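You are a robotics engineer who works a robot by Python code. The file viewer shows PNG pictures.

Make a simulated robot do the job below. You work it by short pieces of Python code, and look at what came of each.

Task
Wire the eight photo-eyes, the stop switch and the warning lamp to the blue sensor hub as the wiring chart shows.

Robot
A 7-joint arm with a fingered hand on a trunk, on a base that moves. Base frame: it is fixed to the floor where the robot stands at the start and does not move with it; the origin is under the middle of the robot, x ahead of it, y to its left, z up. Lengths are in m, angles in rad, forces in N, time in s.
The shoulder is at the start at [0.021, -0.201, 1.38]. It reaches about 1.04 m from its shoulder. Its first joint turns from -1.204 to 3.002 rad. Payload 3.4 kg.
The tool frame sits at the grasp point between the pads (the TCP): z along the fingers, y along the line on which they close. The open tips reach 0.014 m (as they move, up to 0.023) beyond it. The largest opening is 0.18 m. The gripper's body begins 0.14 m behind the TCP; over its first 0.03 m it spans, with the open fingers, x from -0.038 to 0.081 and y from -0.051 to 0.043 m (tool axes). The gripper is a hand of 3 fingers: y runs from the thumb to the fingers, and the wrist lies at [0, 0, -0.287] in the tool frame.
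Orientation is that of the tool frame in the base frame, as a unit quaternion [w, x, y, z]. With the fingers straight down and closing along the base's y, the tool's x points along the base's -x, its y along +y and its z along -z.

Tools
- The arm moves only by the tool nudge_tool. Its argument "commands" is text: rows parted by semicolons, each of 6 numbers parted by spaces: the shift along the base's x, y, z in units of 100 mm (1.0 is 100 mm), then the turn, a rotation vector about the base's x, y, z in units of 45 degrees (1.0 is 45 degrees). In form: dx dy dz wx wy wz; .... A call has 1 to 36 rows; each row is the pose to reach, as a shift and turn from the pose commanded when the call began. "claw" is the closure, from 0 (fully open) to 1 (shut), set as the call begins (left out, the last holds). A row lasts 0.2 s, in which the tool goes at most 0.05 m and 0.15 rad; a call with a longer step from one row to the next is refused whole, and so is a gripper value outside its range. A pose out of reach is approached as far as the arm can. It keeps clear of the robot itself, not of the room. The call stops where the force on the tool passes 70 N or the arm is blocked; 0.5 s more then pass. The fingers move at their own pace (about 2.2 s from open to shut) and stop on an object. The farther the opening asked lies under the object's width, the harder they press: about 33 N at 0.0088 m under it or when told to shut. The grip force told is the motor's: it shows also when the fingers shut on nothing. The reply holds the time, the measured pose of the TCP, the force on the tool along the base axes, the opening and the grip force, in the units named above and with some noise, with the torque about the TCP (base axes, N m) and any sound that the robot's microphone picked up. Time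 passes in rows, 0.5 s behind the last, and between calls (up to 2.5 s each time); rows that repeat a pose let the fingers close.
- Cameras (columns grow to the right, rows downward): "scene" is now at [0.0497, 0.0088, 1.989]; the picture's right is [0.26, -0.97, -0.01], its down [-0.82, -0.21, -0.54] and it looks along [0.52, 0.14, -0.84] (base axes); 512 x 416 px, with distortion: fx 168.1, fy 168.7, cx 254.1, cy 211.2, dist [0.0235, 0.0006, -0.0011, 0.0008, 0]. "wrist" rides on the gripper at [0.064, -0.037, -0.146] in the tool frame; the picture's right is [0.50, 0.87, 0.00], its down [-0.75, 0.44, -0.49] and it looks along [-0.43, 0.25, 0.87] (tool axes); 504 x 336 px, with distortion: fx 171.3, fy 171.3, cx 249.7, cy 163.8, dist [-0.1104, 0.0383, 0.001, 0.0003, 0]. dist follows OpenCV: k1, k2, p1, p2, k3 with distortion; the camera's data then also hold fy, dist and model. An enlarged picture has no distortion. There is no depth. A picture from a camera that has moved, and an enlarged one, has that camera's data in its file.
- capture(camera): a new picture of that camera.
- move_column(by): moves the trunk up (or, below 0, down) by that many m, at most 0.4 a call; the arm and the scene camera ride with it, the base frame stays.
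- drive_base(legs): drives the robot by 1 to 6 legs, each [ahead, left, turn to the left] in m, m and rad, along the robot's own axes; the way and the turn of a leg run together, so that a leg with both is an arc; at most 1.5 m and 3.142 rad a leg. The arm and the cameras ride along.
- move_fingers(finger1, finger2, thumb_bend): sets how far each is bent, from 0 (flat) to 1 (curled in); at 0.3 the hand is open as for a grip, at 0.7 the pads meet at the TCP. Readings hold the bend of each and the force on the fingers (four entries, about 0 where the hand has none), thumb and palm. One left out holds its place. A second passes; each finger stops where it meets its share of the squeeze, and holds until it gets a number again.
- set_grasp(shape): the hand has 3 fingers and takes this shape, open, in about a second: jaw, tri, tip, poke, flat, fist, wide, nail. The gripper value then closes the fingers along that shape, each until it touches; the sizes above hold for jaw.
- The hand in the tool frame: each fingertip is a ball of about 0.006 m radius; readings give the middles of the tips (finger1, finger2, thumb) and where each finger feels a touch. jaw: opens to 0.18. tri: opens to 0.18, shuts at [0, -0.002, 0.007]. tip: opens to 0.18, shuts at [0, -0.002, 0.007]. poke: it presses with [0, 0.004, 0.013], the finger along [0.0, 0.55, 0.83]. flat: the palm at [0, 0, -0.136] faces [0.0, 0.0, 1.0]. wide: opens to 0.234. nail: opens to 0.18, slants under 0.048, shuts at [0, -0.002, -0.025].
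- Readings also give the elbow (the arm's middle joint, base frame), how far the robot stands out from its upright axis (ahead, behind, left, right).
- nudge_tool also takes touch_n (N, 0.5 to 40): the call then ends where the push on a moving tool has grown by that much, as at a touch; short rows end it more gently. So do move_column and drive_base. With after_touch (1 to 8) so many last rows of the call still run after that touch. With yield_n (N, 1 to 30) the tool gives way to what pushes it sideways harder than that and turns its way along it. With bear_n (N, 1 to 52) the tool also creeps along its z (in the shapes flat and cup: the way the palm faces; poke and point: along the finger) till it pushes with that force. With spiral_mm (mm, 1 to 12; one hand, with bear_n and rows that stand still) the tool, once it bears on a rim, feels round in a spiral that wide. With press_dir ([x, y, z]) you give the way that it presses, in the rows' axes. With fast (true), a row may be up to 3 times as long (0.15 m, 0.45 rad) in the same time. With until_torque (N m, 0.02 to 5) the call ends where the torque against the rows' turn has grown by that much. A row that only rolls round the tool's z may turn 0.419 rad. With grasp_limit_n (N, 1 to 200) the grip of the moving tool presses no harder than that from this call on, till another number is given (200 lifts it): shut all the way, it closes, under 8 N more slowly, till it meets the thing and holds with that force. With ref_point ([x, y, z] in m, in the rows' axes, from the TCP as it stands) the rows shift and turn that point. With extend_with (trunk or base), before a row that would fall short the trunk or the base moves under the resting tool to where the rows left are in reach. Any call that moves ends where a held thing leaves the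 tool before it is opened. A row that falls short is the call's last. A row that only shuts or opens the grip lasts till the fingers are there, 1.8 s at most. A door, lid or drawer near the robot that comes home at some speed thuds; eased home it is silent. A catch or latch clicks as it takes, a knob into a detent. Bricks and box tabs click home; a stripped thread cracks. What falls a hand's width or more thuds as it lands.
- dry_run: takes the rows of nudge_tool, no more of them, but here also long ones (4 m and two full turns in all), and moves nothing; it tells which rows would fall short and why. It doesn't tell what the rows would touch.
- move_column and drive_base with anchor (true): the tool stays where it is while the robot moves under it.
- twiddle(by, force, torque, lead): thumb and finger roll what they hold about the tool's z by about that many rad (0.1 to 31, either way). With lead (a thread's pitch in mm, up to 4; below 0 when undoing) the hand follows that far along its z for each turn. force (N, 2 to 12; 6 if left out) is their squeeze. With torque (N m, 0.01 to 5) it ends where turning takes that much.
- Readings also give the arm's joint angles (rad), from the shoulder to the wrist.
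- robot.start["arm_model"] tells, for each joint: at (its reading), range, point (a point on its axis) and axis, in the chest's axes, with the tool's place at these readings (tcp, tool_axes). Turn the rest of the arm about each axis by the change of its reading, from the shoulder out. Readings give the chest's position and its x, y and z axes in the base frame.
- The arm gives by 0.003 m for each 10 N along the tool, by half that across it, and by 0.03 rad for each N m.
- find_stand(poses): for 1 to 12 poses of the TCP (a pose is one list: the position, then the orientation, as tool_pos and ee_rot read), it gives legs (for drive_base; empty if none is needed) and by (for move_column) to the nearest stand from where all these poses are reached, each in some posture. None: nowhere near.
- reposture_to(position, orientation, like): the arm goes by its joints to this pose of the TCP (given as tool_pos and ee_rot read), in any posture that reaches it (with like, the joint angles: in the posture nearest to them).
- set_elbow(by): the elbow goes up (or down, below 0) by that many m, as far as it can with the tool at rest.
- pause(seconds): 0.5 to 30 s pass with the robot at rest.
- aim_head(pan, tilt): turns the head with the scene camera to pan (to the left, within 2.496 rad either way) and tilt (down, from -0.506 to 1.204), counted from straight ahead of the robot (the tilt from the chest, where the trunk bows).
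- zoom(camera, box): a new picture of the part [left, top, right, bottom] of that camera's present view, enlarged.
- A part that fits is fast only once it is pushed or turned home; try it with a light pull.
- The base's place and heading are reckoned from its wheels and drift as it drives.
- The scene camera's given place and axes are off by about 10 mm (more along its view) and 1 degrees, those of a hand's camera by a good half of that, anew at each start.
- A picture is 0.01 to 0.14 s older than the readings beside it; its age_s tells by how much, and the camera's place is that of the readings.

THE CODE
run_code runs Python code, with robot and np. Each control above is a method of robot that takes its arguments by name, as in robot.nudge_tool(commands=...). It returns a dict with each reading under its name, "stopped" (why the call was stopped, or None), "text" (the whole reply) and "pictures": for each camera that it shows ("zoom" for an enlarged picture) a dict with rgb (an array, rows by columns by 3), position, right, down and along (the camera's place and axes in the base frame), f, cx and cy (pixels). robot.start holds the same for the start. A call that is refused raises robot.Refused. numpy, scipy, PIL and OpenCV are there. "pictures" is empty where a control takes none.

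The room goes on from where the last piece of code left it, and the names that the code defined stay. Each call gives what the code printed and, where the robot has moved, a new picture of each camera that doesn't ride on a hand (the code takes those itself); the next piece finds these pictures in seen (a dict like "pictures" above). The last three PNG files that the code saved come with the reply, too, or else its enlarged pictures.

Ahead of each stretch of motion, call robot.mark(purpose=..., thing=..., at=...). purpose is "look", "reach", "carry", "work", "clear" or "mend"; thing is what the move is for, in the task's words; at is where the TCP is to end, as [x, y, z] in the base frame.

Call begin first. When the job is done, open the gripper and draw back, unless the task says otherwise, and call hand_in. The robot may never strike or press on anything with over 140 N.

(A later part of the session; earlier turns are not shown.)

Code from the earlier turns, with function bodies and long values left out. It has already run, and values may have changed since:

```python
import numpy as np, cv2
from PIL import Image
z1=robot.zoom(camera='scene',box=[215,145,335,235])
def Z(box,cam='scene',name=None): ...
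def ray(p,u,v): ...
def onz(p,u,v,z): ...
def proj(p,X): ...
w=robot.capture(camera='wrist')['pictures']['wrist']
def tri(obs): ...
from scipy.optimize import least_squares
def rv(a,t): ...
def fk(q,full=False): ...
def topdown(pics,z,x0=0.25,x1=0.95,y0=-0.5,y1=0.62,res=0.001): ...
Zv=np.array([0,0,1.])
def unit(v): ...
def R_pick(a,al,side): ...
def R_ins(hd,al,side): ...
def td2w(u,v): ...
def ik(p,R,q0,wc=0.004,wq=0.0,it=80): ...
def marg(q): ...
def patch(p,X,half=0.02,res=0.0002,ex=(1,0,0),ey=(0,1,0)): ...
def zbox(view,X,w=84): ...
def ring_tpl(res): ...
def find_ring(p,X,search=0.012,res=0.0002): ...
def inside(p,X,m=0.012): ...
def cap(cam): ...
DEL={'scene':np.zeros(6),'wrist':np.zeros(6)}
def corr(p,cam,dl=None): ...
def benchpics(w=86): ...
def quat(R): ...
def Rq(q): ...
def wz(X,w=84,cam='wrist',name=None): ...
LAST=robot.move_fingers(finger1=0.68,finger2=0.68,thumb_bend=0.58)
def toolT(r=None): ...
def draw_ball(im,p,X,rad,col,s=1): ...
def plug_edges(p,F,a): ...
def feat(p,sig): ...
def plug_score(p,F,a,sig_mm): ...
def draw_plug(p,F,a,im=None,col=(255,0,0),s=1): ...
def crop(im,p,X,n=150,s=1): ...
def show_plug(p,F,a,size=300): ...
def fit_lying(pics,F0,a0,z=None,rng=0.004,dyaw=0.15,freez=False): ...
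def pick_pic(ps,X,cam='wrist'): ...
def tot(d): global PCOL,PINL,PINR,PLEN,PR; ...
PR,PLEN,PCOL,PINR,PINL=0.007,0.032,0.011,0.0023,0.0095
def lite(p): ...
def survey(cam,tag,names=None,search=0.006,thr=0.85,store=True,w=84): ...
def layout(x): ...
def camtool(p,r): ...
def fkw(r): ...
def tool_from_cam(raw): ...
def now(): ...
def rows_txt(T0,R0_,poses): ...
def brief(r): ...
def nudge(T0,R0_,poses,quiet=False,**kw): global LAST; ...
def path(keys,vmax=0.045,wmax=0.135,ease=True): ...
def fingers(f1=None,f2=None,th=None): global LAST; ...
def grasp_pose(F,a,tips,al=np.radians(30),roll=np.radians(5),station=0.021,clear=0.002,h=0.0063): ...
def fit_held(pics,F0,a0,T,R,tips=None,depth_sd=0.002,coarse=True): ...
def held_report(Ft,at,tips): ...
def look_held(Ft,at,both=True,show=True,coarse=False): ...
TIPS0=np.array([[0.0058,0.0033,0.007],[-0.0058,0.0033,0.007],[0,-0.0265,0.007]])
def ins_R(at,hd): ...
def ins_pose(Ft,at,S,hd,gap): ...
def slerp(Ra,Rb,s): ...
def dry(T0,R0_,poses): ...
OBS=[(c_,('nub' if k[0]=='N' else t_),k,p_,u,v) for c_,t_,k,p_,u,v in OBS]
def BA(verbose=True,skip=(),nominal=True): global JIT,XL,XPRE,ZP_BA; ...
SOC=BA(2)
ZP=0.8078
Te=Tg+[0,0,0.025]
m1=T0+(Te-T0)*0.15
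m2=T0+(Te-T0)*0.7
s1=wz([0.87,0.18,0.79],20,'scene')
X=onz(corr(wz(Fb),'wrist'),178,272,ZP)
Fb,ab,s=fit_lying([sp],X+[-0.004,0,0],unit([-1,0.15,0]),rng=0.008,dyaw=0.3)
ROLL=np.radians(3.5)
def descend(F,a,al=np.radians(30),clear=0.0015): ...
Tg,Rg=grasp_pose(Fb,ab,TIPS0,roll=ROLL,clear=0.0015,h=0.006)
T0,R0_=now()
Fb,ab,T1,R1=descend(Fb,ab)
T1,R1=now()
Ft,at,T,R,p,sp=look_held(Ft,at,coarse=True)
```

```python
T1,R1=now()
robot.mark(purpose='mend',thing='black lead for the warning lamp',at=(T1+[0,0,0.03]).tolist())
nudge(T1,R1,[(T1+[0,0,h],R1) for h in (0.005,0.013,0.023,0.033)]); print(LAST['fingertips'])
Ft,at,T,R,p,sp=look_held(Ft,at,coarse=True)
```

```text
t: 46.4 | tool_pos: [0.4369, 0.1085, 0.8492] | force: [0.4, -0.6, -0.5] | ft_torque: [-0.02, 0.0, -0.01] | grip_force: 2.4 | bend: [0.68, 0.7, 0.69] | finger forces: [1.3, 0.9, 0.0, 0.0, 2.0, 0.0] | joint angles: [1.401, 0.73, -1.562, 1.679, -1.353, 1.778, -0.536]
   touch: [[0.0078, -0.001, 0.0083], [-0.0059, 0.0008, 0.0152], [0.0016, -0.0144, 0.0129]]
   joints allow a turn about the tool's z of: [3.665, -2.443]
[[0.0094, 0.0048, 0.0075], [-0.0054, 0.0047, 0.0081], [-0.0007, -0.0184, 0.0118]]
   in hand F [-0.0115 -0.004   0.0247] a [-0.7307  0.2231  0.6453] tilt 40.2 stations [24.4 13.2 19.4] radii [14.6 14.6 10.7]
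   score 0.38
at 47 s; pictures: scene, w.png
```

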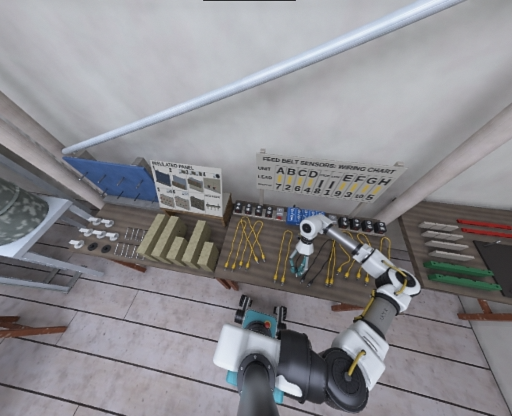

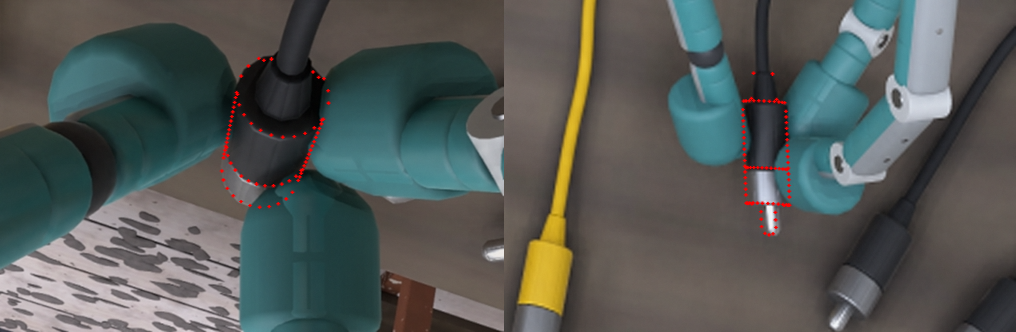

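```python
def fit2(Ft,at,coarse=True,show=True,name='w.png'):
    T,R=now(); p=corr(wz(T+R@(Ft-at*0.012)),'wrist'); sp=corr(wz(T+R@(Ft-at*0.012),30,'scene'),'scene')
    F,a,s=fit_held([p,sp],T+R@Ft,R@at,T,R,coarse=coarse)
    Ft,at=R.T@(F-T),R.T@a; held_report(Ft,at,LAST['fingertips']); print('   score',round(s,2),[round(plug_score(q,F,a,0.35),2) for q in (p,sp)])
    if show: Image.fromarray(np.hstack([draw_plug(p,F,a)[:332],draw_plug(sp,F,a)[42:374]])).save(name)
    return Ft,at,T,R,p,sp
Ft,at,T,R,p,sp=fit2(Ft,at,name='s.png')
robot.mark(purpose='mend',thing='black lead for the warning lamp',at=T.tolist())
nudge(T,R,[(T,R)]*2,claw=1.0,grasp_limit_n=6); print(LAST['fingertips'])
Ft,at,T,R,p,sp=fit2(Ft,at)
```

```text
in hand F [-0.0118 -0.0029  0.025 ] a [-0.7287  0.2557  0.6353] tilt 39.4 stations [24.6 13.5 20.4] radii [14.5 14.2 11. ]
   score 0.34 [np.float64(0.36), np.float64(0.34)]
t: 47.4 | tool_pos: [0.437, 0.1086, 0.8493] | force: [-0.8, 0.6, 0.0] | mean force: [0.23, -0.15, -0.23] | ft_torque: [0.02, -0.02, 0.0] | grip_force: 6.1 | bend: [0.7, 0.71, 0.7] | finger forces: [0.0, 0.0, 0.0, 0.0, 0.0, 0.0] | joint angles: [1.401, 0.728, -1.562, 1.679, -1.353, 1.778, -0.538]
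   joints allow a turn about the tool's z of: [3.665, -2.443]
[[0.0062, 0.0032, 0.0069], [-0.0022, 0.0036, 0.006], [-0.0002, -0.005, 0.0083]]
   in hand F [-0.0076 -0.0097  0.0284] a [-0.5266  0.1039  0.8438] tilt 57.5 stations [24.1 20.3 20.4] radii [15.5 17.1  8.1]
   score 0.28 [np.float64(0.3), np.float64(0.24)]
at 50 s; pictures: scene, s.png, w.png
```

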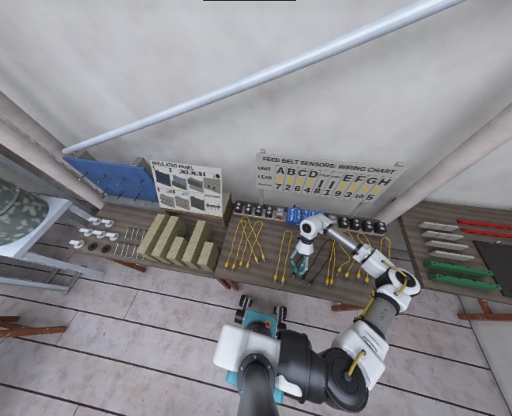

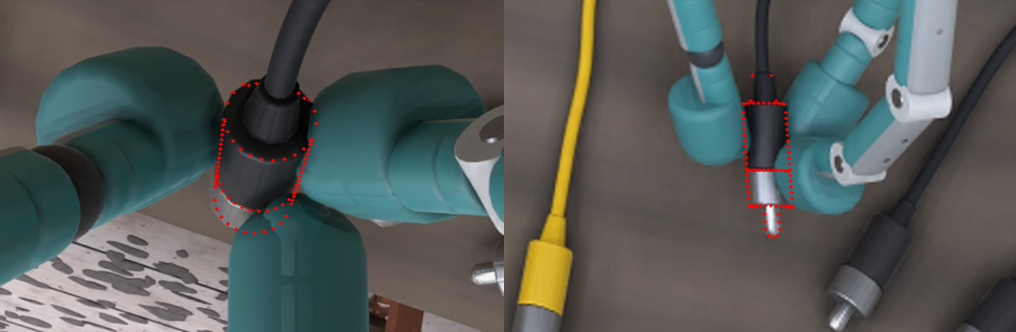

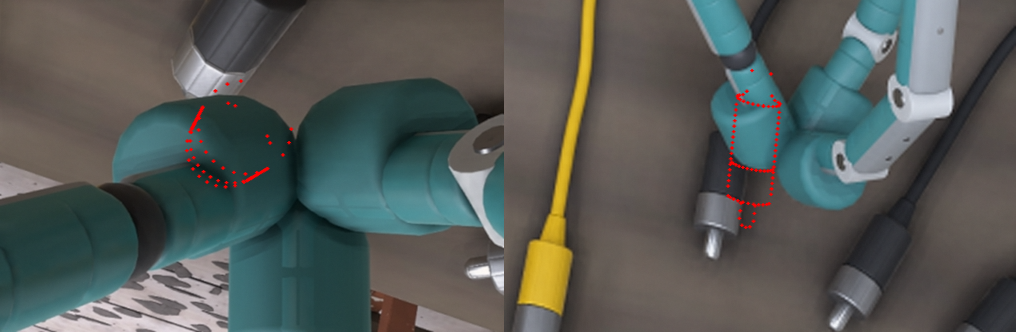

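```python
def find_lying(X0,a0,rng=0.008,dyaw=0.3,w=30):
    sp=corr(wz(X0,w,'scene'),'scene'); F,a,s=fit_lying([sp],np.array([X0[0],X0[1],ZP]),unit([a0[0],a0[1],0]),rng=rng,dyaw=dyaw); print('scene fit',F,a,round(s,2))
    if s<0.3: Image.fromarray(draw_plug(sp,F,a)).save('w.png'); raise RuntimeError('poor fit')
    return F,a
X=onz(sp,713-504,228+42,ZP); print(X)
robot.mark(purpose='mend',thing='black lead for the warning lamp',at=[0.44,0.12,0.816])
fingers(0.70,0.70,0.61)
Fb,ab=find_lying(X,[-1,0.05,0])
ROLL=np.radians(7)
Fb,ab,T1,R1=descend(Fb,ab,clear=0.002)
nudge(T1,R1,[(T1,R1)]*2,claw=1.0,grasp_limit_n=5.5); print(LAST['fingertips'])
T1,R1=now(); Ft,at=R1.T@(Fb-T1),R1.T@ab; Ft[1]+=0.001
Ft,at,T,R,p,sp=fit2(Ft,at)
```

```text
[0.4087 0.1244 0.8078]
t: 51.0 | tool_pos: [0.437, 0.1086, 0.8492] | force: [1.1, 0.1, 0.1] | mean force: [0.07, -0.08, 0.13] | ft_torque: [0.0, 0.02, -0.01] | grip_force: 0.0 | bend: [0.7, 0.7, 0.65] | finger forces: [0.0, 0.0, 0.0, 0.0, 0.0, 0.0] | joint angles: [1.401, 0.728, -1.562, 1.679, -1.353, 1.778, -0.538]
   tips [[0.0063, 0.0035, 0.0082], [-0.0063, 0.0026, 0.0065], [0.0007, -0.0153, 0.0058]] gap 0.0046
scene fit [0.4078 0.1236 0.8078] [-1.      0.0056  0.    ] 0.41
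wrist fit [0.4084 0.1237 0.8078] [-0.9999  0.0119  0.    ] 0.41 shift [0.6 0.1 0. ]
stopped: stopped in row 10: the force on the tool changed by as much as was asked; the commanded pose now lies on the row's line, as far along as the tool got | t: 53.8 | tool_pos: [0.4321, 0.1137, 0.8181] | force: [-0.5, -1.1, 2.1] | ft_torque: [0.05, -0.02, 0.01] | grip_force: 1.0 | bend: [0.7, 0.7, 0.61] | finger forces: [0.0, 0.1, 0.0, 0.1, 1.9, 0.0] | joint angles: [1.372, 0.679, -1.6, 1.658, -1.412, 1.768, -0.513]
   touch: [-, -, [0.0035, -0.0286, 0.0145]]
   joints allow a turn about the tool's z of: [3.491, -2.443]
   stopped in row 10: the force on the tool changed by as much as was asked; the commanded pose now lies on the row's line, as far along as the tool got
   off [-0.7  0.   0.6]
t: 54.9 | tool_pos: [0.432, 0.114, 0.8175] | force: [0.4, -0.3, 1.1] | mean force: [0.18, 0.04, 0.86] | ft_torque: [0.02, 0.0, -0.01] | grip_force: 4.1 | bend: [0.7, 0.7, 0.63] | finger forces: [0.0, 0.0, 0.1, 0.0, 5.1, 0.1] | joint angles: [1.37, 0.677, -1.6, 1.658, -1.414, 1.766, -0.513]
   touch: [-, -, [0.0001, -0.017, 0.0072]]
   joints allow a turn about the tool's z of: [3.491, -2.443]
[[0.0042, 0.0017, 0.0082], [-0.0036, 0.0019, 0.0081], [-0.0004, -0.0205, 0.0066]]
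   in hand F [-0.0174 -0.01    0.0182] a [-0.8701 -0.0047  0.4929] tilt 29.5 stations [23.7 17.  20.4] radii [11.8 12.  10.7]
   score 0.36 [np.float64(0.39), np.float64(0.34)]
at 55 s; pictures: scene, w.png
```

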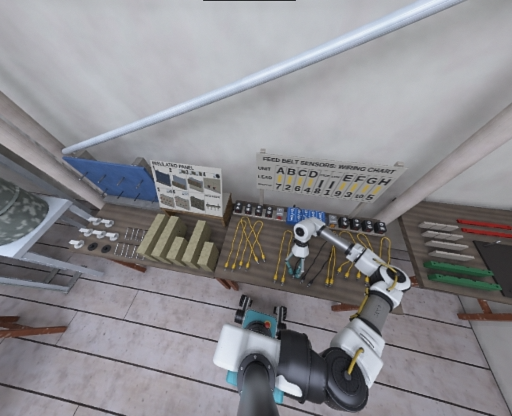

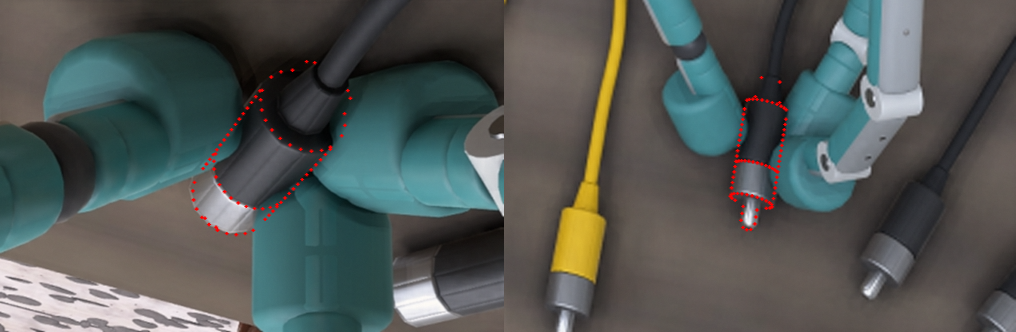

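```python
T1,R1=now()
robot.mark(purpose='mend',thing='black lead for the warning lamp',at=(T1+[0,0,0.03]).tolist())
nudge(T1,R1,[(T1+[0,0,h],R1) for h in (0.005,0.015,0.03)]); print(LAST['fingertips'])
def toolpic():
    T,R=now(); return wz(T+R@np.array([-0.005,-0.009,0.011]))
pa=toolpic(); Ft,at,T,R,p,sp=fit2(Ft,at,coarse=False,show=False)
LAST=robot.pause(seconds=3); brief(LAST); print(LAST['fingertips'])
pb=toolpic(); Ft,at,T,R,p,sp=fit2(Ft,at,coarse=False,show=False)
Image.fromarray(np.hstack([pa['rgb'][:332],pb['rgb'][:332],np.clip(128+2*(pb['rgb'][:332].astype(int)-pa['rgb'][:332]),0,255).astype(np.uint8)])).save('w.png')
```

```text
t: 56.0 | tool_pos: [0.4324, 0.1124, 0.8481] | force: [0.5, 0.3, -0.9] | ft_torque: [0.02, 0.0, -0.01] | grip_force: 3.2 | bend: [0.7, 0.7, 0.63] | finger forces: [0.0, 0.0, 0.0, 0.0, 4.0, 0.0] | joint angles: [1.407, 0.688, -1.576, 1.688, -1.375, 1.806, -0.487]
   touch: [-, -, [0.0, -0.0175, 0.0081]]
   joints allow a turn about the tool's z of: [3.491, -2.443]
[[0.0042, 0.0017, 0.0082], [-0.0036, 0.0019, 0.0081], [0.0003, -0.0224, 0.0068]]
   in hand F [-0.017  -0.0105  0.019 ] a [-0.8535 -0.0123  0.5209] tilt 31.4 stations [23.8 17.2 20.9] radii [12.  12.4 12.3]
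   score 0.37 [np.float64(0.4), np.float64(0.37)]
t: 59.0 | tool_pos: [0.4325, 0.1125, 0.848] | force: [0.1, -0.2, -0.6] | mean force: [0.09, 0.07, -0.16] | ft_torque: [0.03, 0.05, 0.01] | grip_force: 4.2 | bend: [0.7, 0.7, 0.63] | finger forces: [0.0, 0.1, 0.0, 0.1, 3.9, 0.1] | joint angles: [1.407, 0.686, -1.576, 1.686, -1.375, 1.808, -0.487]
   touch: [-, -, [-0.0001, -0.0169, 0.0078]]
[[0.0042, 0.0017, 0.0082], [-0.0036, 0.0019, 0.0081], [0.0003, -0.0224, 0.0068]]
   in hand F [-0.0168 -0.0104  0.019 ] a [-0.8491 -0.0083  0.5282] tilt 31.9 stations [23.6 17.1 20.9] radii [12.1 12.4 12.2]
   score 0.38 [np.float64(0.41), np.float64(0.37)]
at 59 s; pictures: scene, w.png
```

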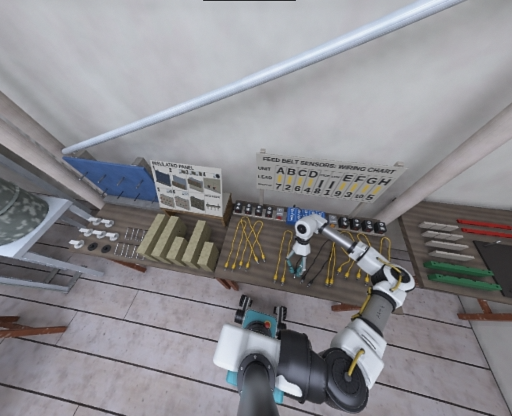

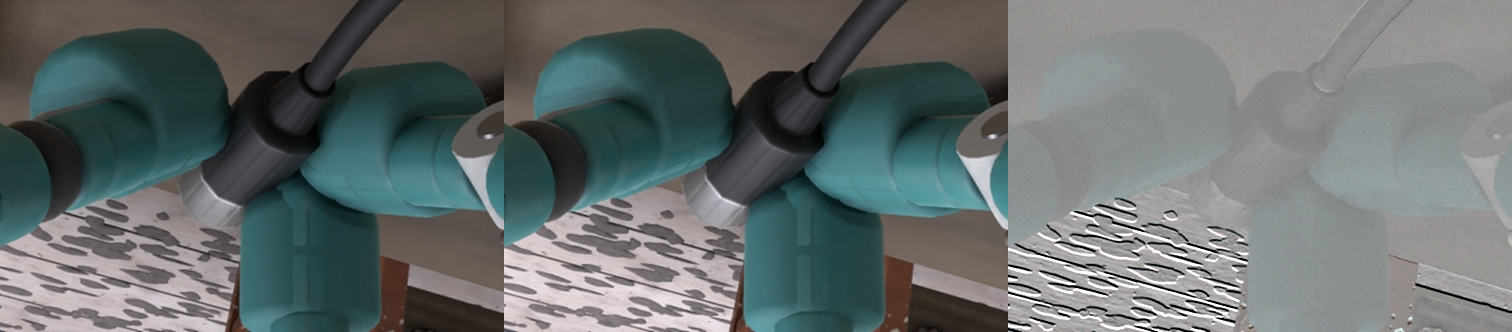

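```python
T0,R0_=now(); RPICK=R0_.copy(); RI60=ins_R(at,np.radians(55))
Te=np.array([0.37,0.115,1.12])
poses=path([(T0,R0_),(np.array([0.40,0.113,0.95]),R0_),(Te,slerp(R0_,RI60,0.08))],vmax=0.022)
r=robot.dry_run(commands=rows_txt(T0,R0_,poses)); print(r['text'][:200])
if 'every row is in reach' in r['text']:
    robot.mark(purpose='mend',thing='black lead for the warning lamp',at=Te.tolist())
    nudge(T0,R0_,poses); print(LAST['fingertips'])
    pc=toolpic(); s1=wz([0.72,0.14,0.88],86,'scene')
    Image.fromarray(np.hstack([pc['rgb'][:332],s1['rgb'][42:374]])).save('w.png')
```

```text
every row is in reach
fingertips at the last pose, as now bent (base frame): [[0.373, 0.114, 1.111], [0.364, 0.114, 1.114], [0.367, 0.138, 1.112]]
stopped: stopped in row 15: the held thing left the tool; the commanded pose is now the measured one | t: 62.9 | tool_pos: [0.3708, 0.1145, 1.1184] | force: [-0.1, -0.4, -0.3] | ft_torque: [0.0, 0.01, 0.02] | grip_force: 0.0 | bend: [0.7, 0.7, 0.67] | finger forces: [0.0, 0.0, 0.0, 0.0, 0.1, 0.0] | joint angles: [2.059, 0.757, -1.653, 1.932, -0.853, 1.878, -0.353]
   joints allow a turn about the tool's z of: [3.84, -2.618]
   heard: thud
   stopped in row 15: the held thing left the tool; the commanded pose is now the measured one
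[[0.0049, 0.0016, 0.0074], [-0.0047, 0.0009, 0.0085], [0.0005, -0.0141, 0.0081]]
at 63 s; pictures: scene, w.png
```

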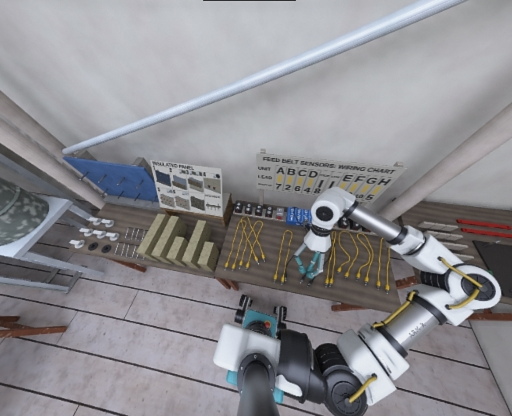

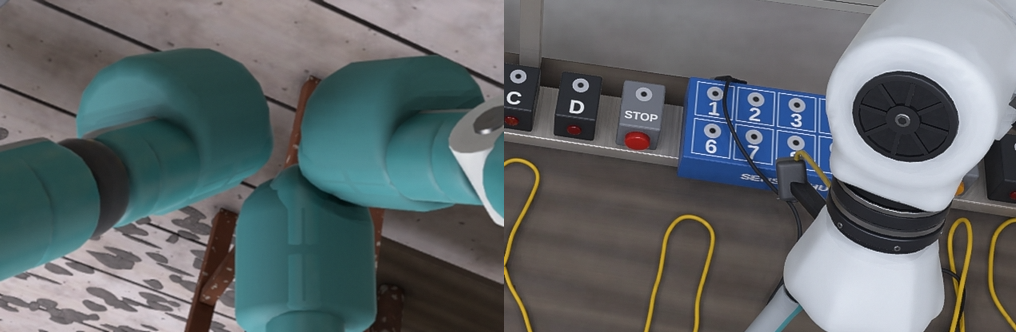

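```python
s1=wz([0.82,0.17,0.865],24,'scene'); s2=wz([0.52,0.12,0.81],70,'scene'); v=cap('wrist')
Image.fromarray(np.hstack([s1['rgb'],s2['rgb']])).save('s.png'); Image.fromarray(v['rgb']).resize((1008,672),Image.LANCZOS).save('w.png')
```

```text
at 63 s; pictures: s.png, w.png
```

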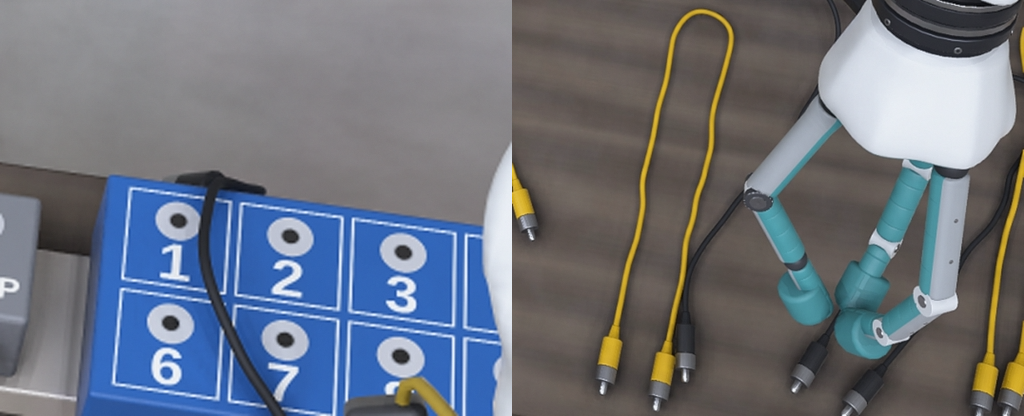

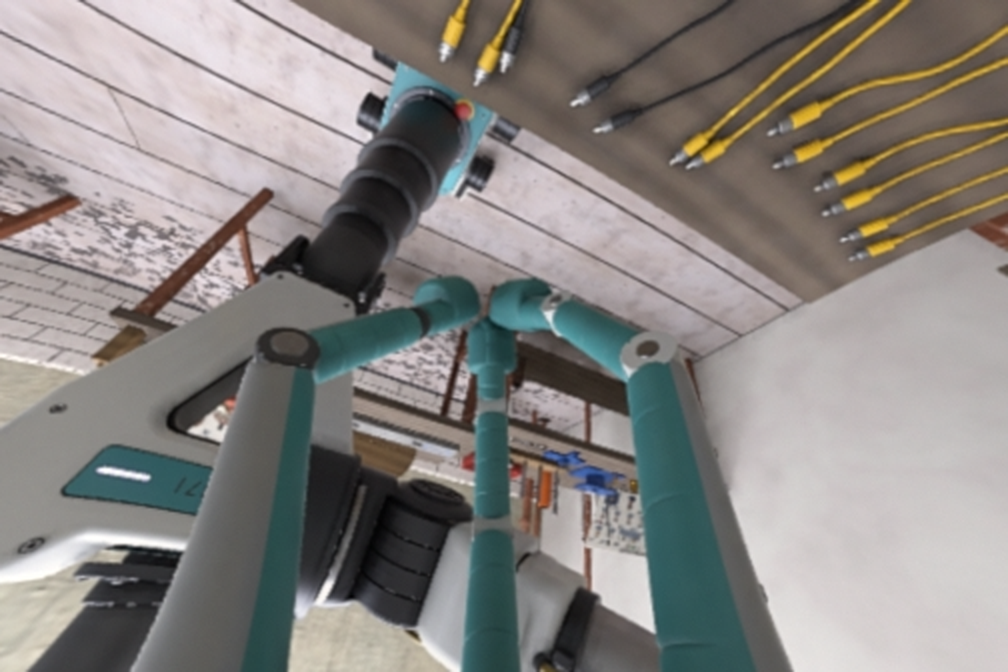

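```python
T0,R0_=now(); Rc_=R_ins(np.radians(10),np.radians(60),-1); Te=np.array([0.64,0.125,0.93])
robot.mark(purpose='mend',thing='black lead for the warning lamp',at=Te.tolist())
nudge(T0,R0_,path([(T0,R0_),(Te,Rc_)]),grasp_limit_n=10)
fingers(0.70,0.70,0.60)
p=corr(wz([0.71,0.13,0.84],200),'wrist'); sp=corr(wz([0.72,0.13,0.84],50,'scene'),'scene')
Image.fromarray(np.hstack([np.pad(p['rgb'],((0,416-p['rgb'].shape[0]),(0,0),(0,0))),sp['rgb']])).save('w.png'); print(p['rgb'].shape)
```

```text
t: 65.2 | tool_pos: [0.6396, 0.1256, 0.9304] | force: [-0.2, -0.8, -0.2] | ft_torque: [0.0, 0.01, 0.01] | grip_force: 10.4 | bend: [0.7, 0.7, 0.7] | finger forces: [0.0, 0.0, 0.0, 0.0, 0.0, 0.0] | joint angles: [1.808, 0.864, -1.742, 2.014, -1.95, 1.213, -0.499]
   joints allow a turn about the tool's z of: [3.665, -2.618]
t: 66.5 | tool_pos: [0.6393, 0.1258, 0.9305] | force: [0.4, 0.4, -0.7] | mean force: [-0.26, -0.04, 0.38] | ft_torque: [-0.01, 0.0, -0.02] | grip_force: 0.0 | bend: [0.7, 0.7, 0.61] | finger forces: [0.0, 0.0, 0.0, 0.0, 0.1, 0.0] | joint angles: [1.808, 0.864, -1.742, 2.016, -1.953, 1.211, -0.497]
   tips [[0.0058, 0.0036, 0.0087], [-0.0056, 0.0024, 0.0077], [0.0001, -0.0249, 0.0067]] gap 0.0139
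(332, 504, 3)
at 67 s; pictures: scene, w.png
```

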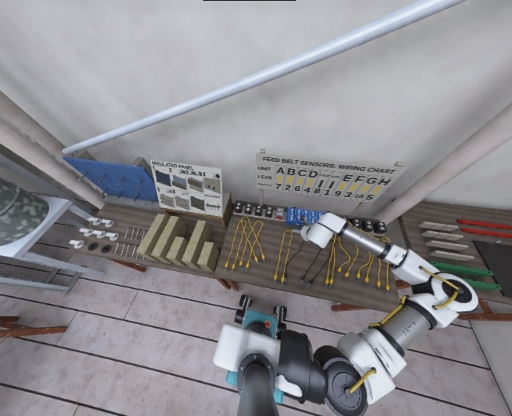

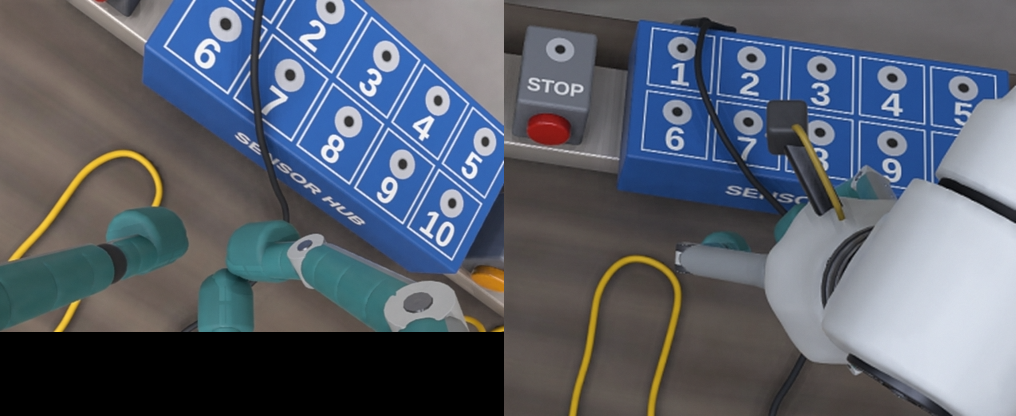

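```python
def curve3d(p1,pts1,p2,pts2,zr=(0.79,1.05)):
    pts2=np.array(pts2,float); s=np.linspace(0,len(pts2)-1,400); c2=np.stack([np.interp(s,np.arange(len(pts2)),pts2[:,i]) for i in (0,1)],1); out=[]
    for u,v in pts1:
        zs=np.linspace(*zr,520); o,d=ray(p1,u,v); X=o+np.outer((zs-o[2])/d[2],d); uv=proj(p2,X)
        D=np.linalg.norm(uv[:,None]-c2[None],axis=2).min(1); i=D.argmin(); out.append(np.r_[X[i],D[i]])
    return np.array(out)
print(curve3d(p,[(256,60),(257,110),(264,150),(274,180),(283,205),(287,220)],sp,[(196,60),(204,95),(222,135),(245,170),(268,198),(280,211),(292,228)],zr=(0.795,0.9)))
o=survey('wrist','m1'); print({k:np.round((C-SOC[k])[:2]*1000,1).tolist() for k,(C,s) in o.items()})
p2=corr(wz([0.68,0.115,0.82],84),'wrist'); p3=corr(wz([0.83,0.17,0.85],84),'wrist')
Image.fromarray(np.hstack([p2['rgb'][:332],p3['rgb'][:332]])).save('w.png')
```

```text
[[ 0.7395  0.1667  0.8891  0.1036]
 [ 0.722   0.152   0.8854  0.1535]
 [ 0.7136  0.136   0.8729  0.1638]
 [ 0.7126  0.118   0.8506  0.0689]
 [ 0.7019  0.1059  0.8567  8.3257]
 [ 0.6848  0.1082  0.8925 15.7496]]
{'2': [-0.1, -1.4], '3': [-0.2, -1.5], '4': [-0.2, -1.8], '5': [-0.3, -1.9], '6': [-0.1, -1.1], '7': [-0.2, -1.3], '8': [-0.4, -1.4], '9': [-0.4, -1.7], '10': [-0.6, -1.8], 'LAMP': [-0.5, -2.2], 'E': [-0.6, -2.7], 'F': [-0.6, -3.0], 'G': [-0.7, -3.5], 'H': [-0.9, -4.1]}
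at 67 s; pictures: w.png
```

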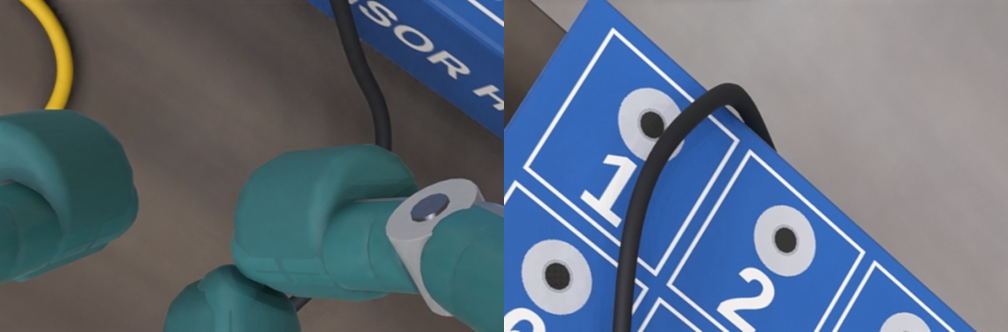

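```python
def pnp(cam,tag,names=None,search=0.006,store=False,sd=(0.002,0.003),thr=0.85):
    n0=len(OBS); o=survey(cam,tag,names=names,search=search,thr=thr); obs=OBS[n0:]
    if not store: del OBS[n0:]
    def f(x):
        r=[]
        for c_,t_,k,p,u,v in obs:
            q=corr(p,cam,DEL[cam]+x); d=np.linalg.norm(SOC[k]-q['position']); r+=list((proj(q,SOC[k])[0]-[u,v])/np.hypot(0.3,0.0001*p['f']/d))
        return np.r_[r,x[:3]/sd[0],x[3:]/sd[1]]
    s=least_squares(f,np.zeros(6),x_scale=0.001,loss='soft_l1'); rms=np.sqrt(np.mean(s.fun[:-6]**2)) if obs else -1
    print('   pnp',cam,len(obs),(s.x*1000).round(1),'rms',round(rms,2)); return DEL[cam]+s.x
dw=pnp('wrist','m1'); ds=pnp('scene','m1',sd=(0.0005,0.001),store=True)
X=np.array([0.785,0.17,0.8665])
pw_=corr(wz(X,100),'wrist',dw); ps_=corr(wz(X,30,'scene'),'scene',ds)
ims=[]; ctr=[]
for q in (pw_,ps_):
    im,P=patch(q,X,half=0.06,res=0.00025); ims.append(im); g=cv2.GaussianBlur(im.max(2).astype(np.float32),(0,0),3); c=[]
    for i in range(40,440,24):
        row=cv2.blur(g[i:i+1],(15,1))[0]; j=110+np.argmin(row[110:400]); w_=np.clip(110-g[i,max(j-18,0):j+19],0,None); jj=(w_*np.arange(j-18,j+19)).sum()/w_.sum(); c.append((P[i,0,0],P[0,0,1]-jj*0.00025))
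    ctr.append(np.array(c))
Image.fromarray(np.hstack(ims)).save('w.png')
uv2=proj(ps_,np.c_[ctr[1],np.full(len(ctr[1]),X[2])]); uv1=proj(pw_,np.c_[ctr[0],np.full(len(ctr[0]),X[2])])
print(np.c_[ctr[0],ctr[1],curve3d(pw_,uv1,ps_,uv2,zr=(0.84,0.91))])
```

```text
pnp wrist 14 [-0.4 -1.1  0.7  1.1 -0.4 -2.3] rms 0.37
   pnp scene 17 [-0.   0.  -0.  -0.2 -0.1 -0. ] rms 0.18
code51:19: RuntimeWarning: invalid value encountered in scalar divide
  row=cv2.blur(g[i:i+1],(15,1))[0]; j=110+np.argmin(row[110:400]); w_=np.clip(110-g[i,max(j-18,0):j+19],0,None); jj=(w_*np.arange(j-18,j+19)).sum()/w_.sum(); c.append((P[i,0,0],P[0,0,1]-jj*0.00025))
[[0.835  0.2025 0.835     nan 0.861  0.2078 0.84      nan]
 [0.829  0.2025 0.829  0.1856 0.8542 0.2078 0.84      nan]
 [0.823  0.1874 0.823  0.1855 0.8475 0.1908 0.84      nan]
 [0.817  0.1895 0.817  0.186  0.8407 0.1932 0.84      nan]
 [0.811  0.1904 0.811  0.1863 0.834  0.1942 0.84      nan]
 [0.805  0.1952 0.805  0.1966 0.8273 0.1995 0.84      nan]
 [0.799  0.1906 0.799  0.1859 0.8205 0.1944 0.84      nan]
 [0.793  0.1896 0.793  0.185  0.8138 0.1933 0.84      nan]
 [0.787  0.188  0.787  0.1836 0.807  0.1914 0.84      nan]
 [0.781  0.1856 0.781  0.1815 0.8003 0.1888 0.84      nan]
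 [0.775  0.1828 0.775  0.1789 0.7936 0.1856 0.84      nan]
 [0.769  0.1795 0.769  0.1758 0.7868 0.1819 0.84      nan]
 [0.763  0.176  0.763  0.1726 0.7801 0.178  0.84      nan]
 [0.757  0.1287 0.757  0.1926 0.7733 0.1248 0.84      nan]
 [0.751  0.1305 0.751  0.1302 0.7666 0.1269 0.84      nan]
 [0.745  0.1375 0.745  0.1298 0.7599 0.1348 0.84      nan]
 [0.739  0.1442 0.739  0.1569 0.7531 0.1423 0.84      nan]]
at 67 s; pictures: w.png
```

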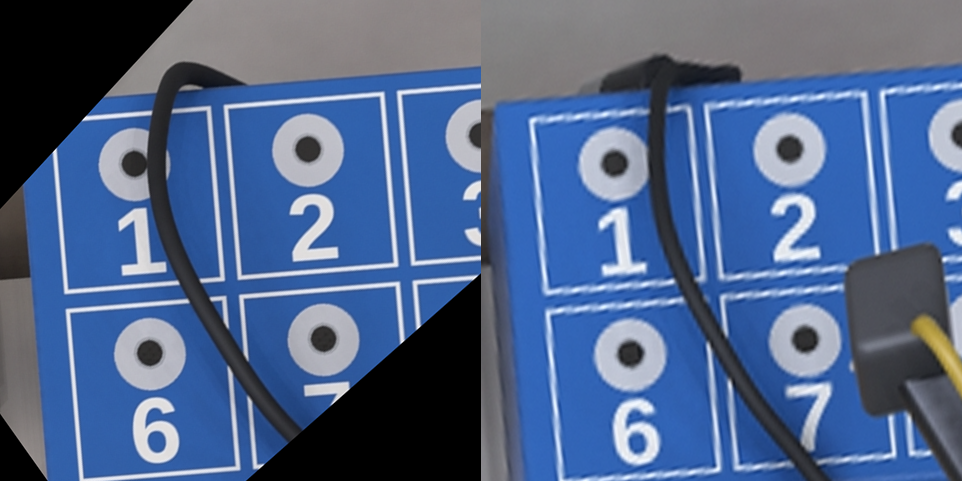

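```python
keep=[2,3,4,6,7,8,9,10,11,12]
uv2=proj(ps_,np.c_[ctr[1][keep],np.full(len(keep),X[2])]); uv1=proj(pw_,np.c_[ctr[0][keep],np.full(len(keep),X[2])])
AR=curve3d(pw_,uv1,ps_,uv2,zr=(0.86,0.91)); print(AR)
print(pw_['position'],ps_['position'])
# chart place
cs=corr(Z([255,145,410,200]),'scene'); cw=corr(cap('wrist'),'wrist',dw)
Image.fromarray(np.vstack([cs['rgb'][:,:504],cw['rgb']])).save('w.png'); print(cs['rgb'].shape)
```

```text
[[0.8155 0.1864 0.8746 0.0267]
 [0.8035 0.1874 0.8816 0.0359]
 [0.7947 0.1877 0.8853 0.0814]
 [0.7804 0.1873 0.8894 0.0448]
 [0.7744 0.1863 0.8903 0.0892]
 [0.7688 0.1848 0.8906 0.0156]
 [0.7637 0.1828 0.8903 0.0636]
 [0.759  0.1803 0.8894 0.0841]
 [0.7542 0.1774 0.8885 0.1086]
 [0.7504 0.1745 0.886  0.6337]]
[0.6247 0.1598 1.0812] [0.1761 0.2638 1.7985]
(416, 512, 3)
at 67 s; pictures: w.png
```

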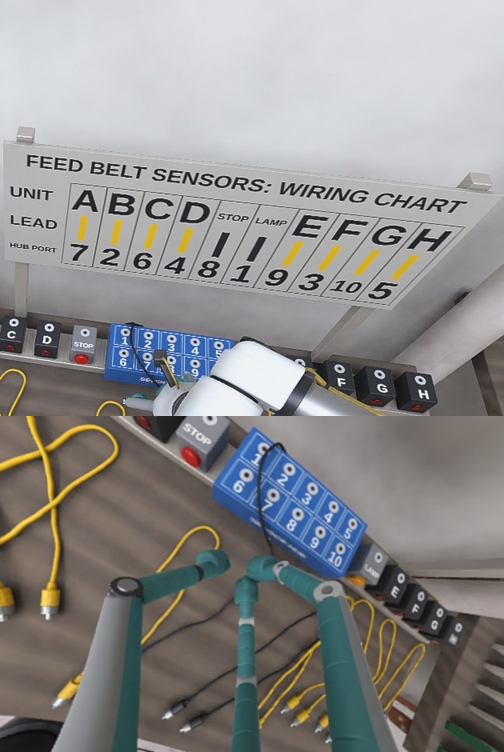

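```python
zc=corr(z1['pictures']['zoom'],'scene'); print('chart corner',tri([(zc,440,237),(corr(w,'wrist'),220,248.5)]))
T0,R0_=now(); dT=corr(cap('wrist'),'wrist',dw)['position']-corr(cap('wrist'),'wrist')['position']; print(dT)
Lp=np.array([0.772,0.1857,0.8905]); Rk=R_ins(np.radians(14),np.radians(60),-1)
Tk=Lp-Rk@np.array([0,-0.009,-0.004])-dT
robot.mark(purpose='mend',thing='black lead for the warning lamp',at=Tk.tolist())
nudge(T0,R0_,path([(T0,R0_),(Tk-Rk[:,2]*0.045+[-0.01,0,0],Rk),(Tk-Rk[:,2]*0.02,Rk),(Tk,Rk)],vmax=0.03))
pa=toolpic()
T0,R0_=now(); nudge(T0,R0_,[(T0,R0_)]*2,claw=1.0,grasp_limit_n=10); print(LAST['fingertips'])
pb=toolpic(); s1=wz(Lp,30,'scene')
Image.fromarray(np.hstack([pa['rgb'][:332],pb['rgb'][:332],s1['rgb'][42:374]])).save('w.png')
```

```text
chart corner (array([ 0.8635, -0.2181,  1.0064]), np.float64(0.0011821808163510132))
[ 0.0007  0.0007 -0.0008]
t: 68.5 | tool_pos: [0.7747, 0.1781, 0.8865] | force: [-0.3, 0.1, 0.0] | ft_torque: [0.02, 0.01, 0.0] | grip_force: 0.1 | bend: [0.7, 0.7, 0.59] | finger forces: [0.0, 0.0, 0.1, 0.0, 0.0, 0.0] | joint angles: [1.667, 0.6, -1.721, 1.494, -1.897, 1.04, -0.805]
   joints allow a turn about the tool's z of: [4.014, -2.094]
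t: 69.8 | tool_pos: [0.7744, 0.1771, 0.8879] | force: [-0.1, 0.8, -0.5] | mean force: [-0.04, -0.29, 0.08] | ft_torque: [-0.04, 0.01, 0.0] | grip_force: 0.1 | bend: [0.7, 0.7, 0.65] | finger forces: [0.1, 0.1, 0.1, 0.0, 0.0, 0.0] | joint angles: [1.667, 0.602, -1.721, 1.496, -1.897, 1.04, -0.803]
   joints allow a turn about the tool's z of: [4.014, -2.094]
[[0.0047, 0.0024, 0.0081], [-0.0042, 0.0011, 0.0079], [-0.0005, -0.016, 0.0073]]
at 70 s; pictures: scene, w.png
```

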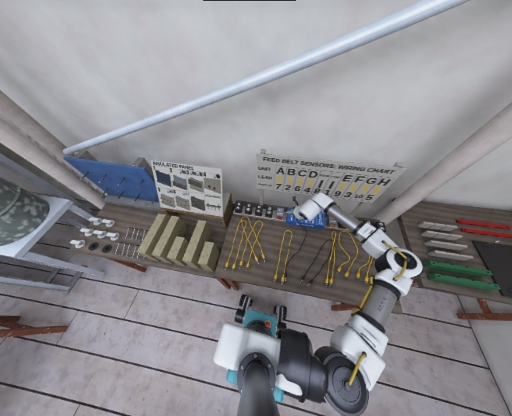

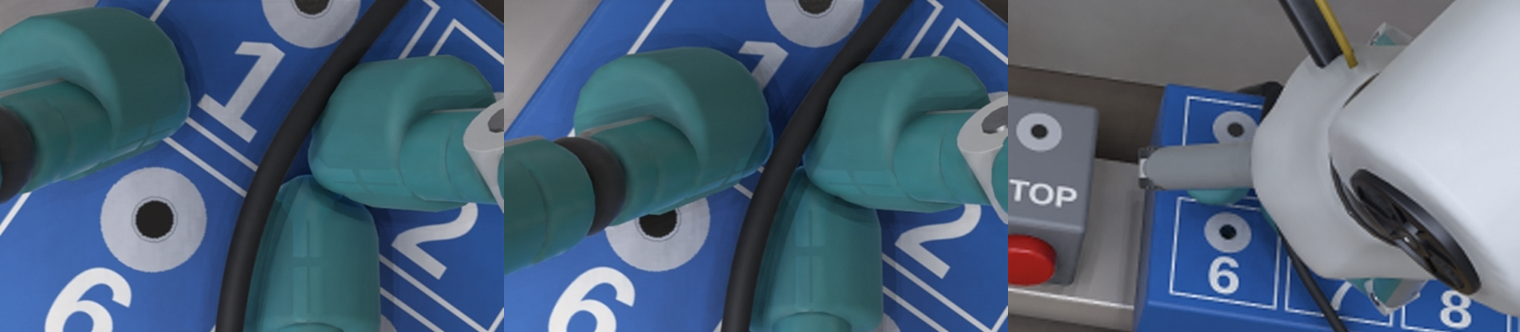

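```python
T0,R0_=now(); nudge(T0,R0_,[(T0,R0_)]*3,claw=1.0); print(LAST['fingertips'])
pb=toolpic(); Image.fromarray(pb['rgb']).save('w.png')
```

```text
t: 71.3 | tool_pos: [0.7744, 0.1772, 0.8878] | force: [-0.1, 0.2, 0.0] | mean force: [0.1, 0.14, 0.2] | ft_torque: [0.02, 0.0, -0.01] | grip_force: 10.0 | bend: [0.7, 0.7, 0.7] | finger forces: [0.0, 0.1, 0.1, 0.1, 0.1, 0.1] | joint angles: [1.667, 0.602, -1.721, 1.496, -1.897, 1.04, -0.803]
   joints allow a turn about the tool's z of: [4.014, -2.094]
[[0.0039, 0.0029, 0.0082], [-0.0038, 0.0028, 0.0091], [-0.0007, -0.0043, 0.0084]]
at 73 s; pictures: scene, w.png
```

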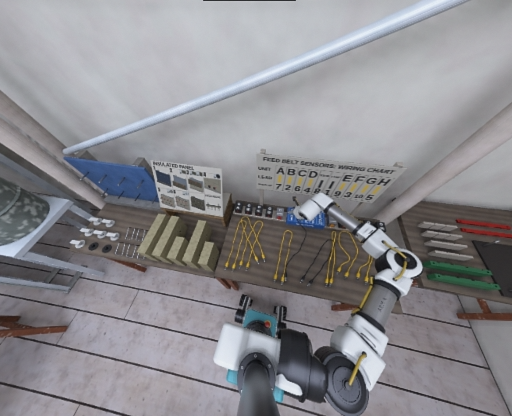

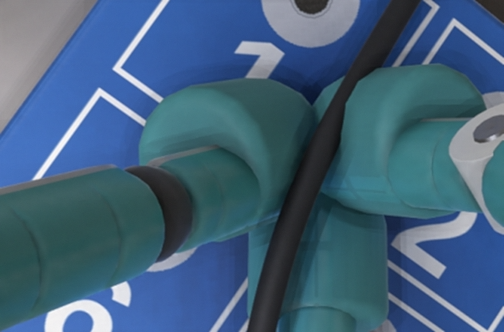

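```python
T0,R0_=now(); Te=np.array([0.75,0.175,1.03])
robot.mark(purpose='mend',thing='black lead for the warning lamp',at=Te.tolist())
nudge(T0,R0_,path([(T0,R0_),(np.array([0.768,0.177,0.96]),R0_),(Te,R0_)],vmax=0.018))
v=cap('wrist'); p=wz([0.80,0.18,0.93],200); s1=wz([0.65,0.15,0.88],100,'scene')
Image.fromarray(np.hstack([v['rgb'][:332],p['rgb'][:332],s1['rgb'][42:374]])).save('w.png')
```

```text
t: 78.1 | tool_pos: [0.7505, 0.1755, 1.0305] | force: [-0.3, -0.5, 0.3] | ft_torque: [0.01, 0.02, 0.01] | grip_force: 9.9 | bend: [0.7, 0.7, 0.7] | finger forces: [0.0, 0.0, 0.0, 0.0, 0.0, 0.0] | joint angles: [1.892, 0.646, -1.656, 1.574, -1.716, 1.236, -0.838]
   joints allow a turn about the tool's z of: [3.84, -2.094]
at 79 s; pictures: scene, w.png
```

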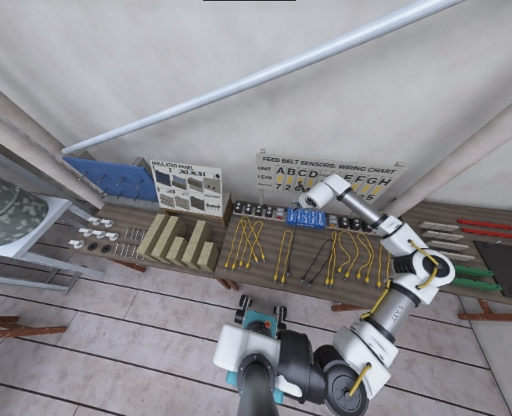

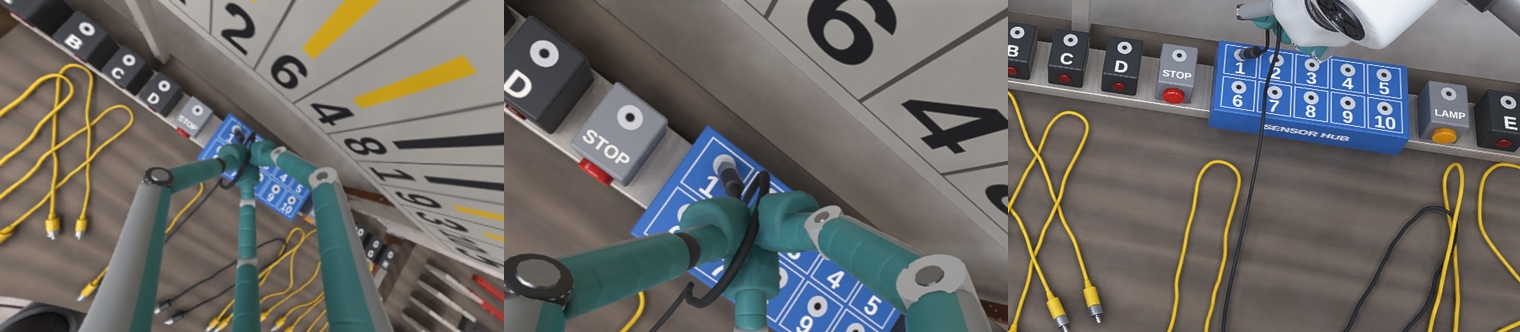

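```python
dw=pnp('wrist','m2'); ds=pnp('scene','m2',sd=(0.0005,0.001))
X=np.array([0.795,0.192,0.885])
p=corr(wz(X,56),'wrist',dw); sp=corr(wz(X,20,'scene'),'scene',ds)
Image.fromarray(np.hstack([np.pad(p['rgb'],((0,416-p['rgb'].shape[0]),(0,0),(0,0))),sp['rgb']])).save('w.png')
```

```text
pnp wrist 9 [-0.3 -0.7 -0.2  2.3 -0.5 -2.4] rms 0.27
   pnp scene 16 [-0.   0.  -0.1 -0.2 -0.  -0. ] rms 0.09
at 79 s; pictures: w.png
```

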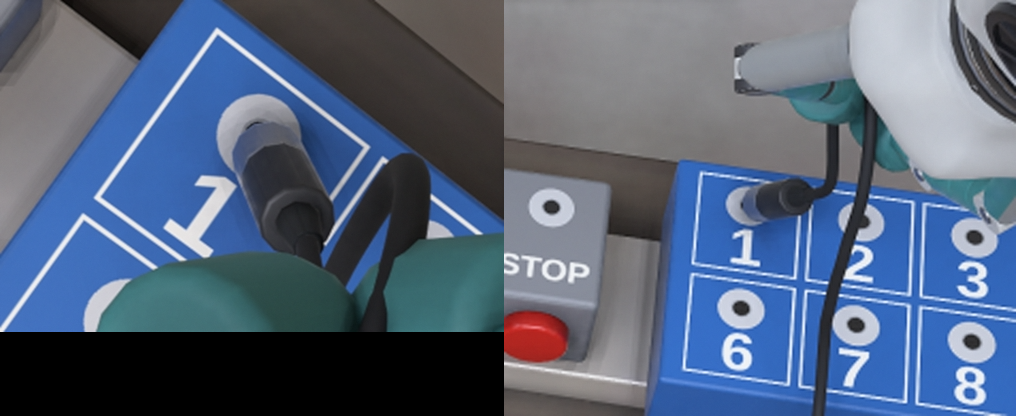

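```python
A1=tri([(p,258,148),(sp,757-504,205)]); A2=tri([(p,298,218),(sp,796-504,196)]); print(A1,A2,SOC['1'])
T,R=now(); a0=unit(A1[0]-A2[0]); F0=A2[0]+a0*0.032
F,a,s=fit_held([p,sp],F0,a0,T,R); print(F,a,s,'pin tip rel. to hole',(F+a*PINL-SOC['1'])*1000,np.degrees(np.arccos(-a[2])))
Image.fromarray(np.hstack([np.pad(draw_plug(p,F,a),((0,416-p['rgb'].shape[0]),(0,0),(0,0))),draw_plug(sp,F,a)])).save('w.png')
```

```text
(array([0.8026, 0.1947, 0.8703]), np.float64(0.0009366637048061235)) (array([0.7915, 0.1823, 0.8982]), np.float64(0.00022893593920779876)) [0.8058 0.1968 0.8643]
[0.8028 0.1935 0.8709] [ 0.3715  0.3488 -0.8604] 0.47651123995924016 pin tip rel. to hole [ 0.4618  0.0252 -1.577 ] 30.635543586906063
at 79 s; pictures: w.png
```

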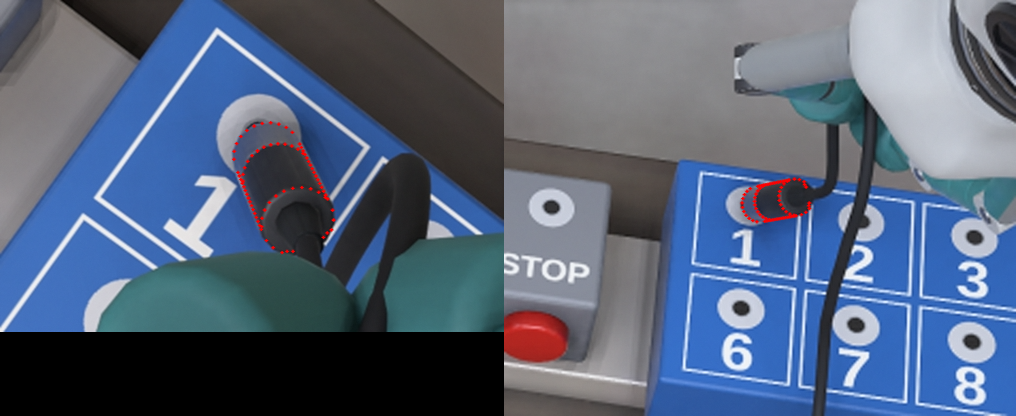

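```python
def look_socket(k,F,a,tag='x',show=True,coarse=True,names=None):
    dw=pnp('wrist',tag,names=names); X=F-a*0.016
    p=corr(wz(X,84),'wrist',dw); sp=corr(wz(X,24,'scene'),'scene',ds); T,R=now()
    F,a,s=fit_held([p,sp],F,a,T,R,coarse=coarse)
    print('   plug',k,'tip rel. hole',((F+a*PINL-SOC[k])*1000).round(1),'axis',a.round(3),'lean',np.degrees(np.arccos(-a[2])).round(1),'score',[round(float(plug_score(q,F,a,0.35)),2) for q in (p,sp)])
    if show: Image.fromarray(np.hstack([draw_plug(p,F,a)[:332],draw_plug(sp,F,a)[42:374]])).save('w.png')
    return F,a
T0,R0_=now(); Te=T0+[0.018,0.018,0.003]
robot.mark(purpose='mend',thing='black lead to hub port 1',at=Te.tolist())
nudge(T0,R0_,path([(T0,R0_),(Te,R0_)],vmax=0.008))
a0=unit(a*[0.5,0.5,1]); F,a=look_socket('1',SOC['1']-Zv*0.002-a0*PINL,a0)
```

```text
t: 80.0 | tool_pos: [0.7681, 0.1942, 1.0353] | force: [0.5, 1.0, 0.5] | ft_torque: [-0.01, 0.02, 0.0] | grip_force: 10.1 | bend: [0.7, 0.7, 0.7] | finger forces: [0.1, 0.0, 0.0, 0.0, 0.1, 0.1] | joint angles: [1.883, 0.581, -1.649, 1.492, -1.71, 1.237, -0.859]
   joints allow a turn about the tool's z of: [3.84, -2.094]
   pnp wrist 12 [-0.7 -0.5  1.   0.6  0.5 -1. ] rms 0.54
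   plug 1 tip rel. hole [ 0.6 -0.7 -2.4] axis [ 0.263  0.227 -0.938] lean 20.3 score [0.32, 0.43]
at 88 s; pictures: scene, w.png
```

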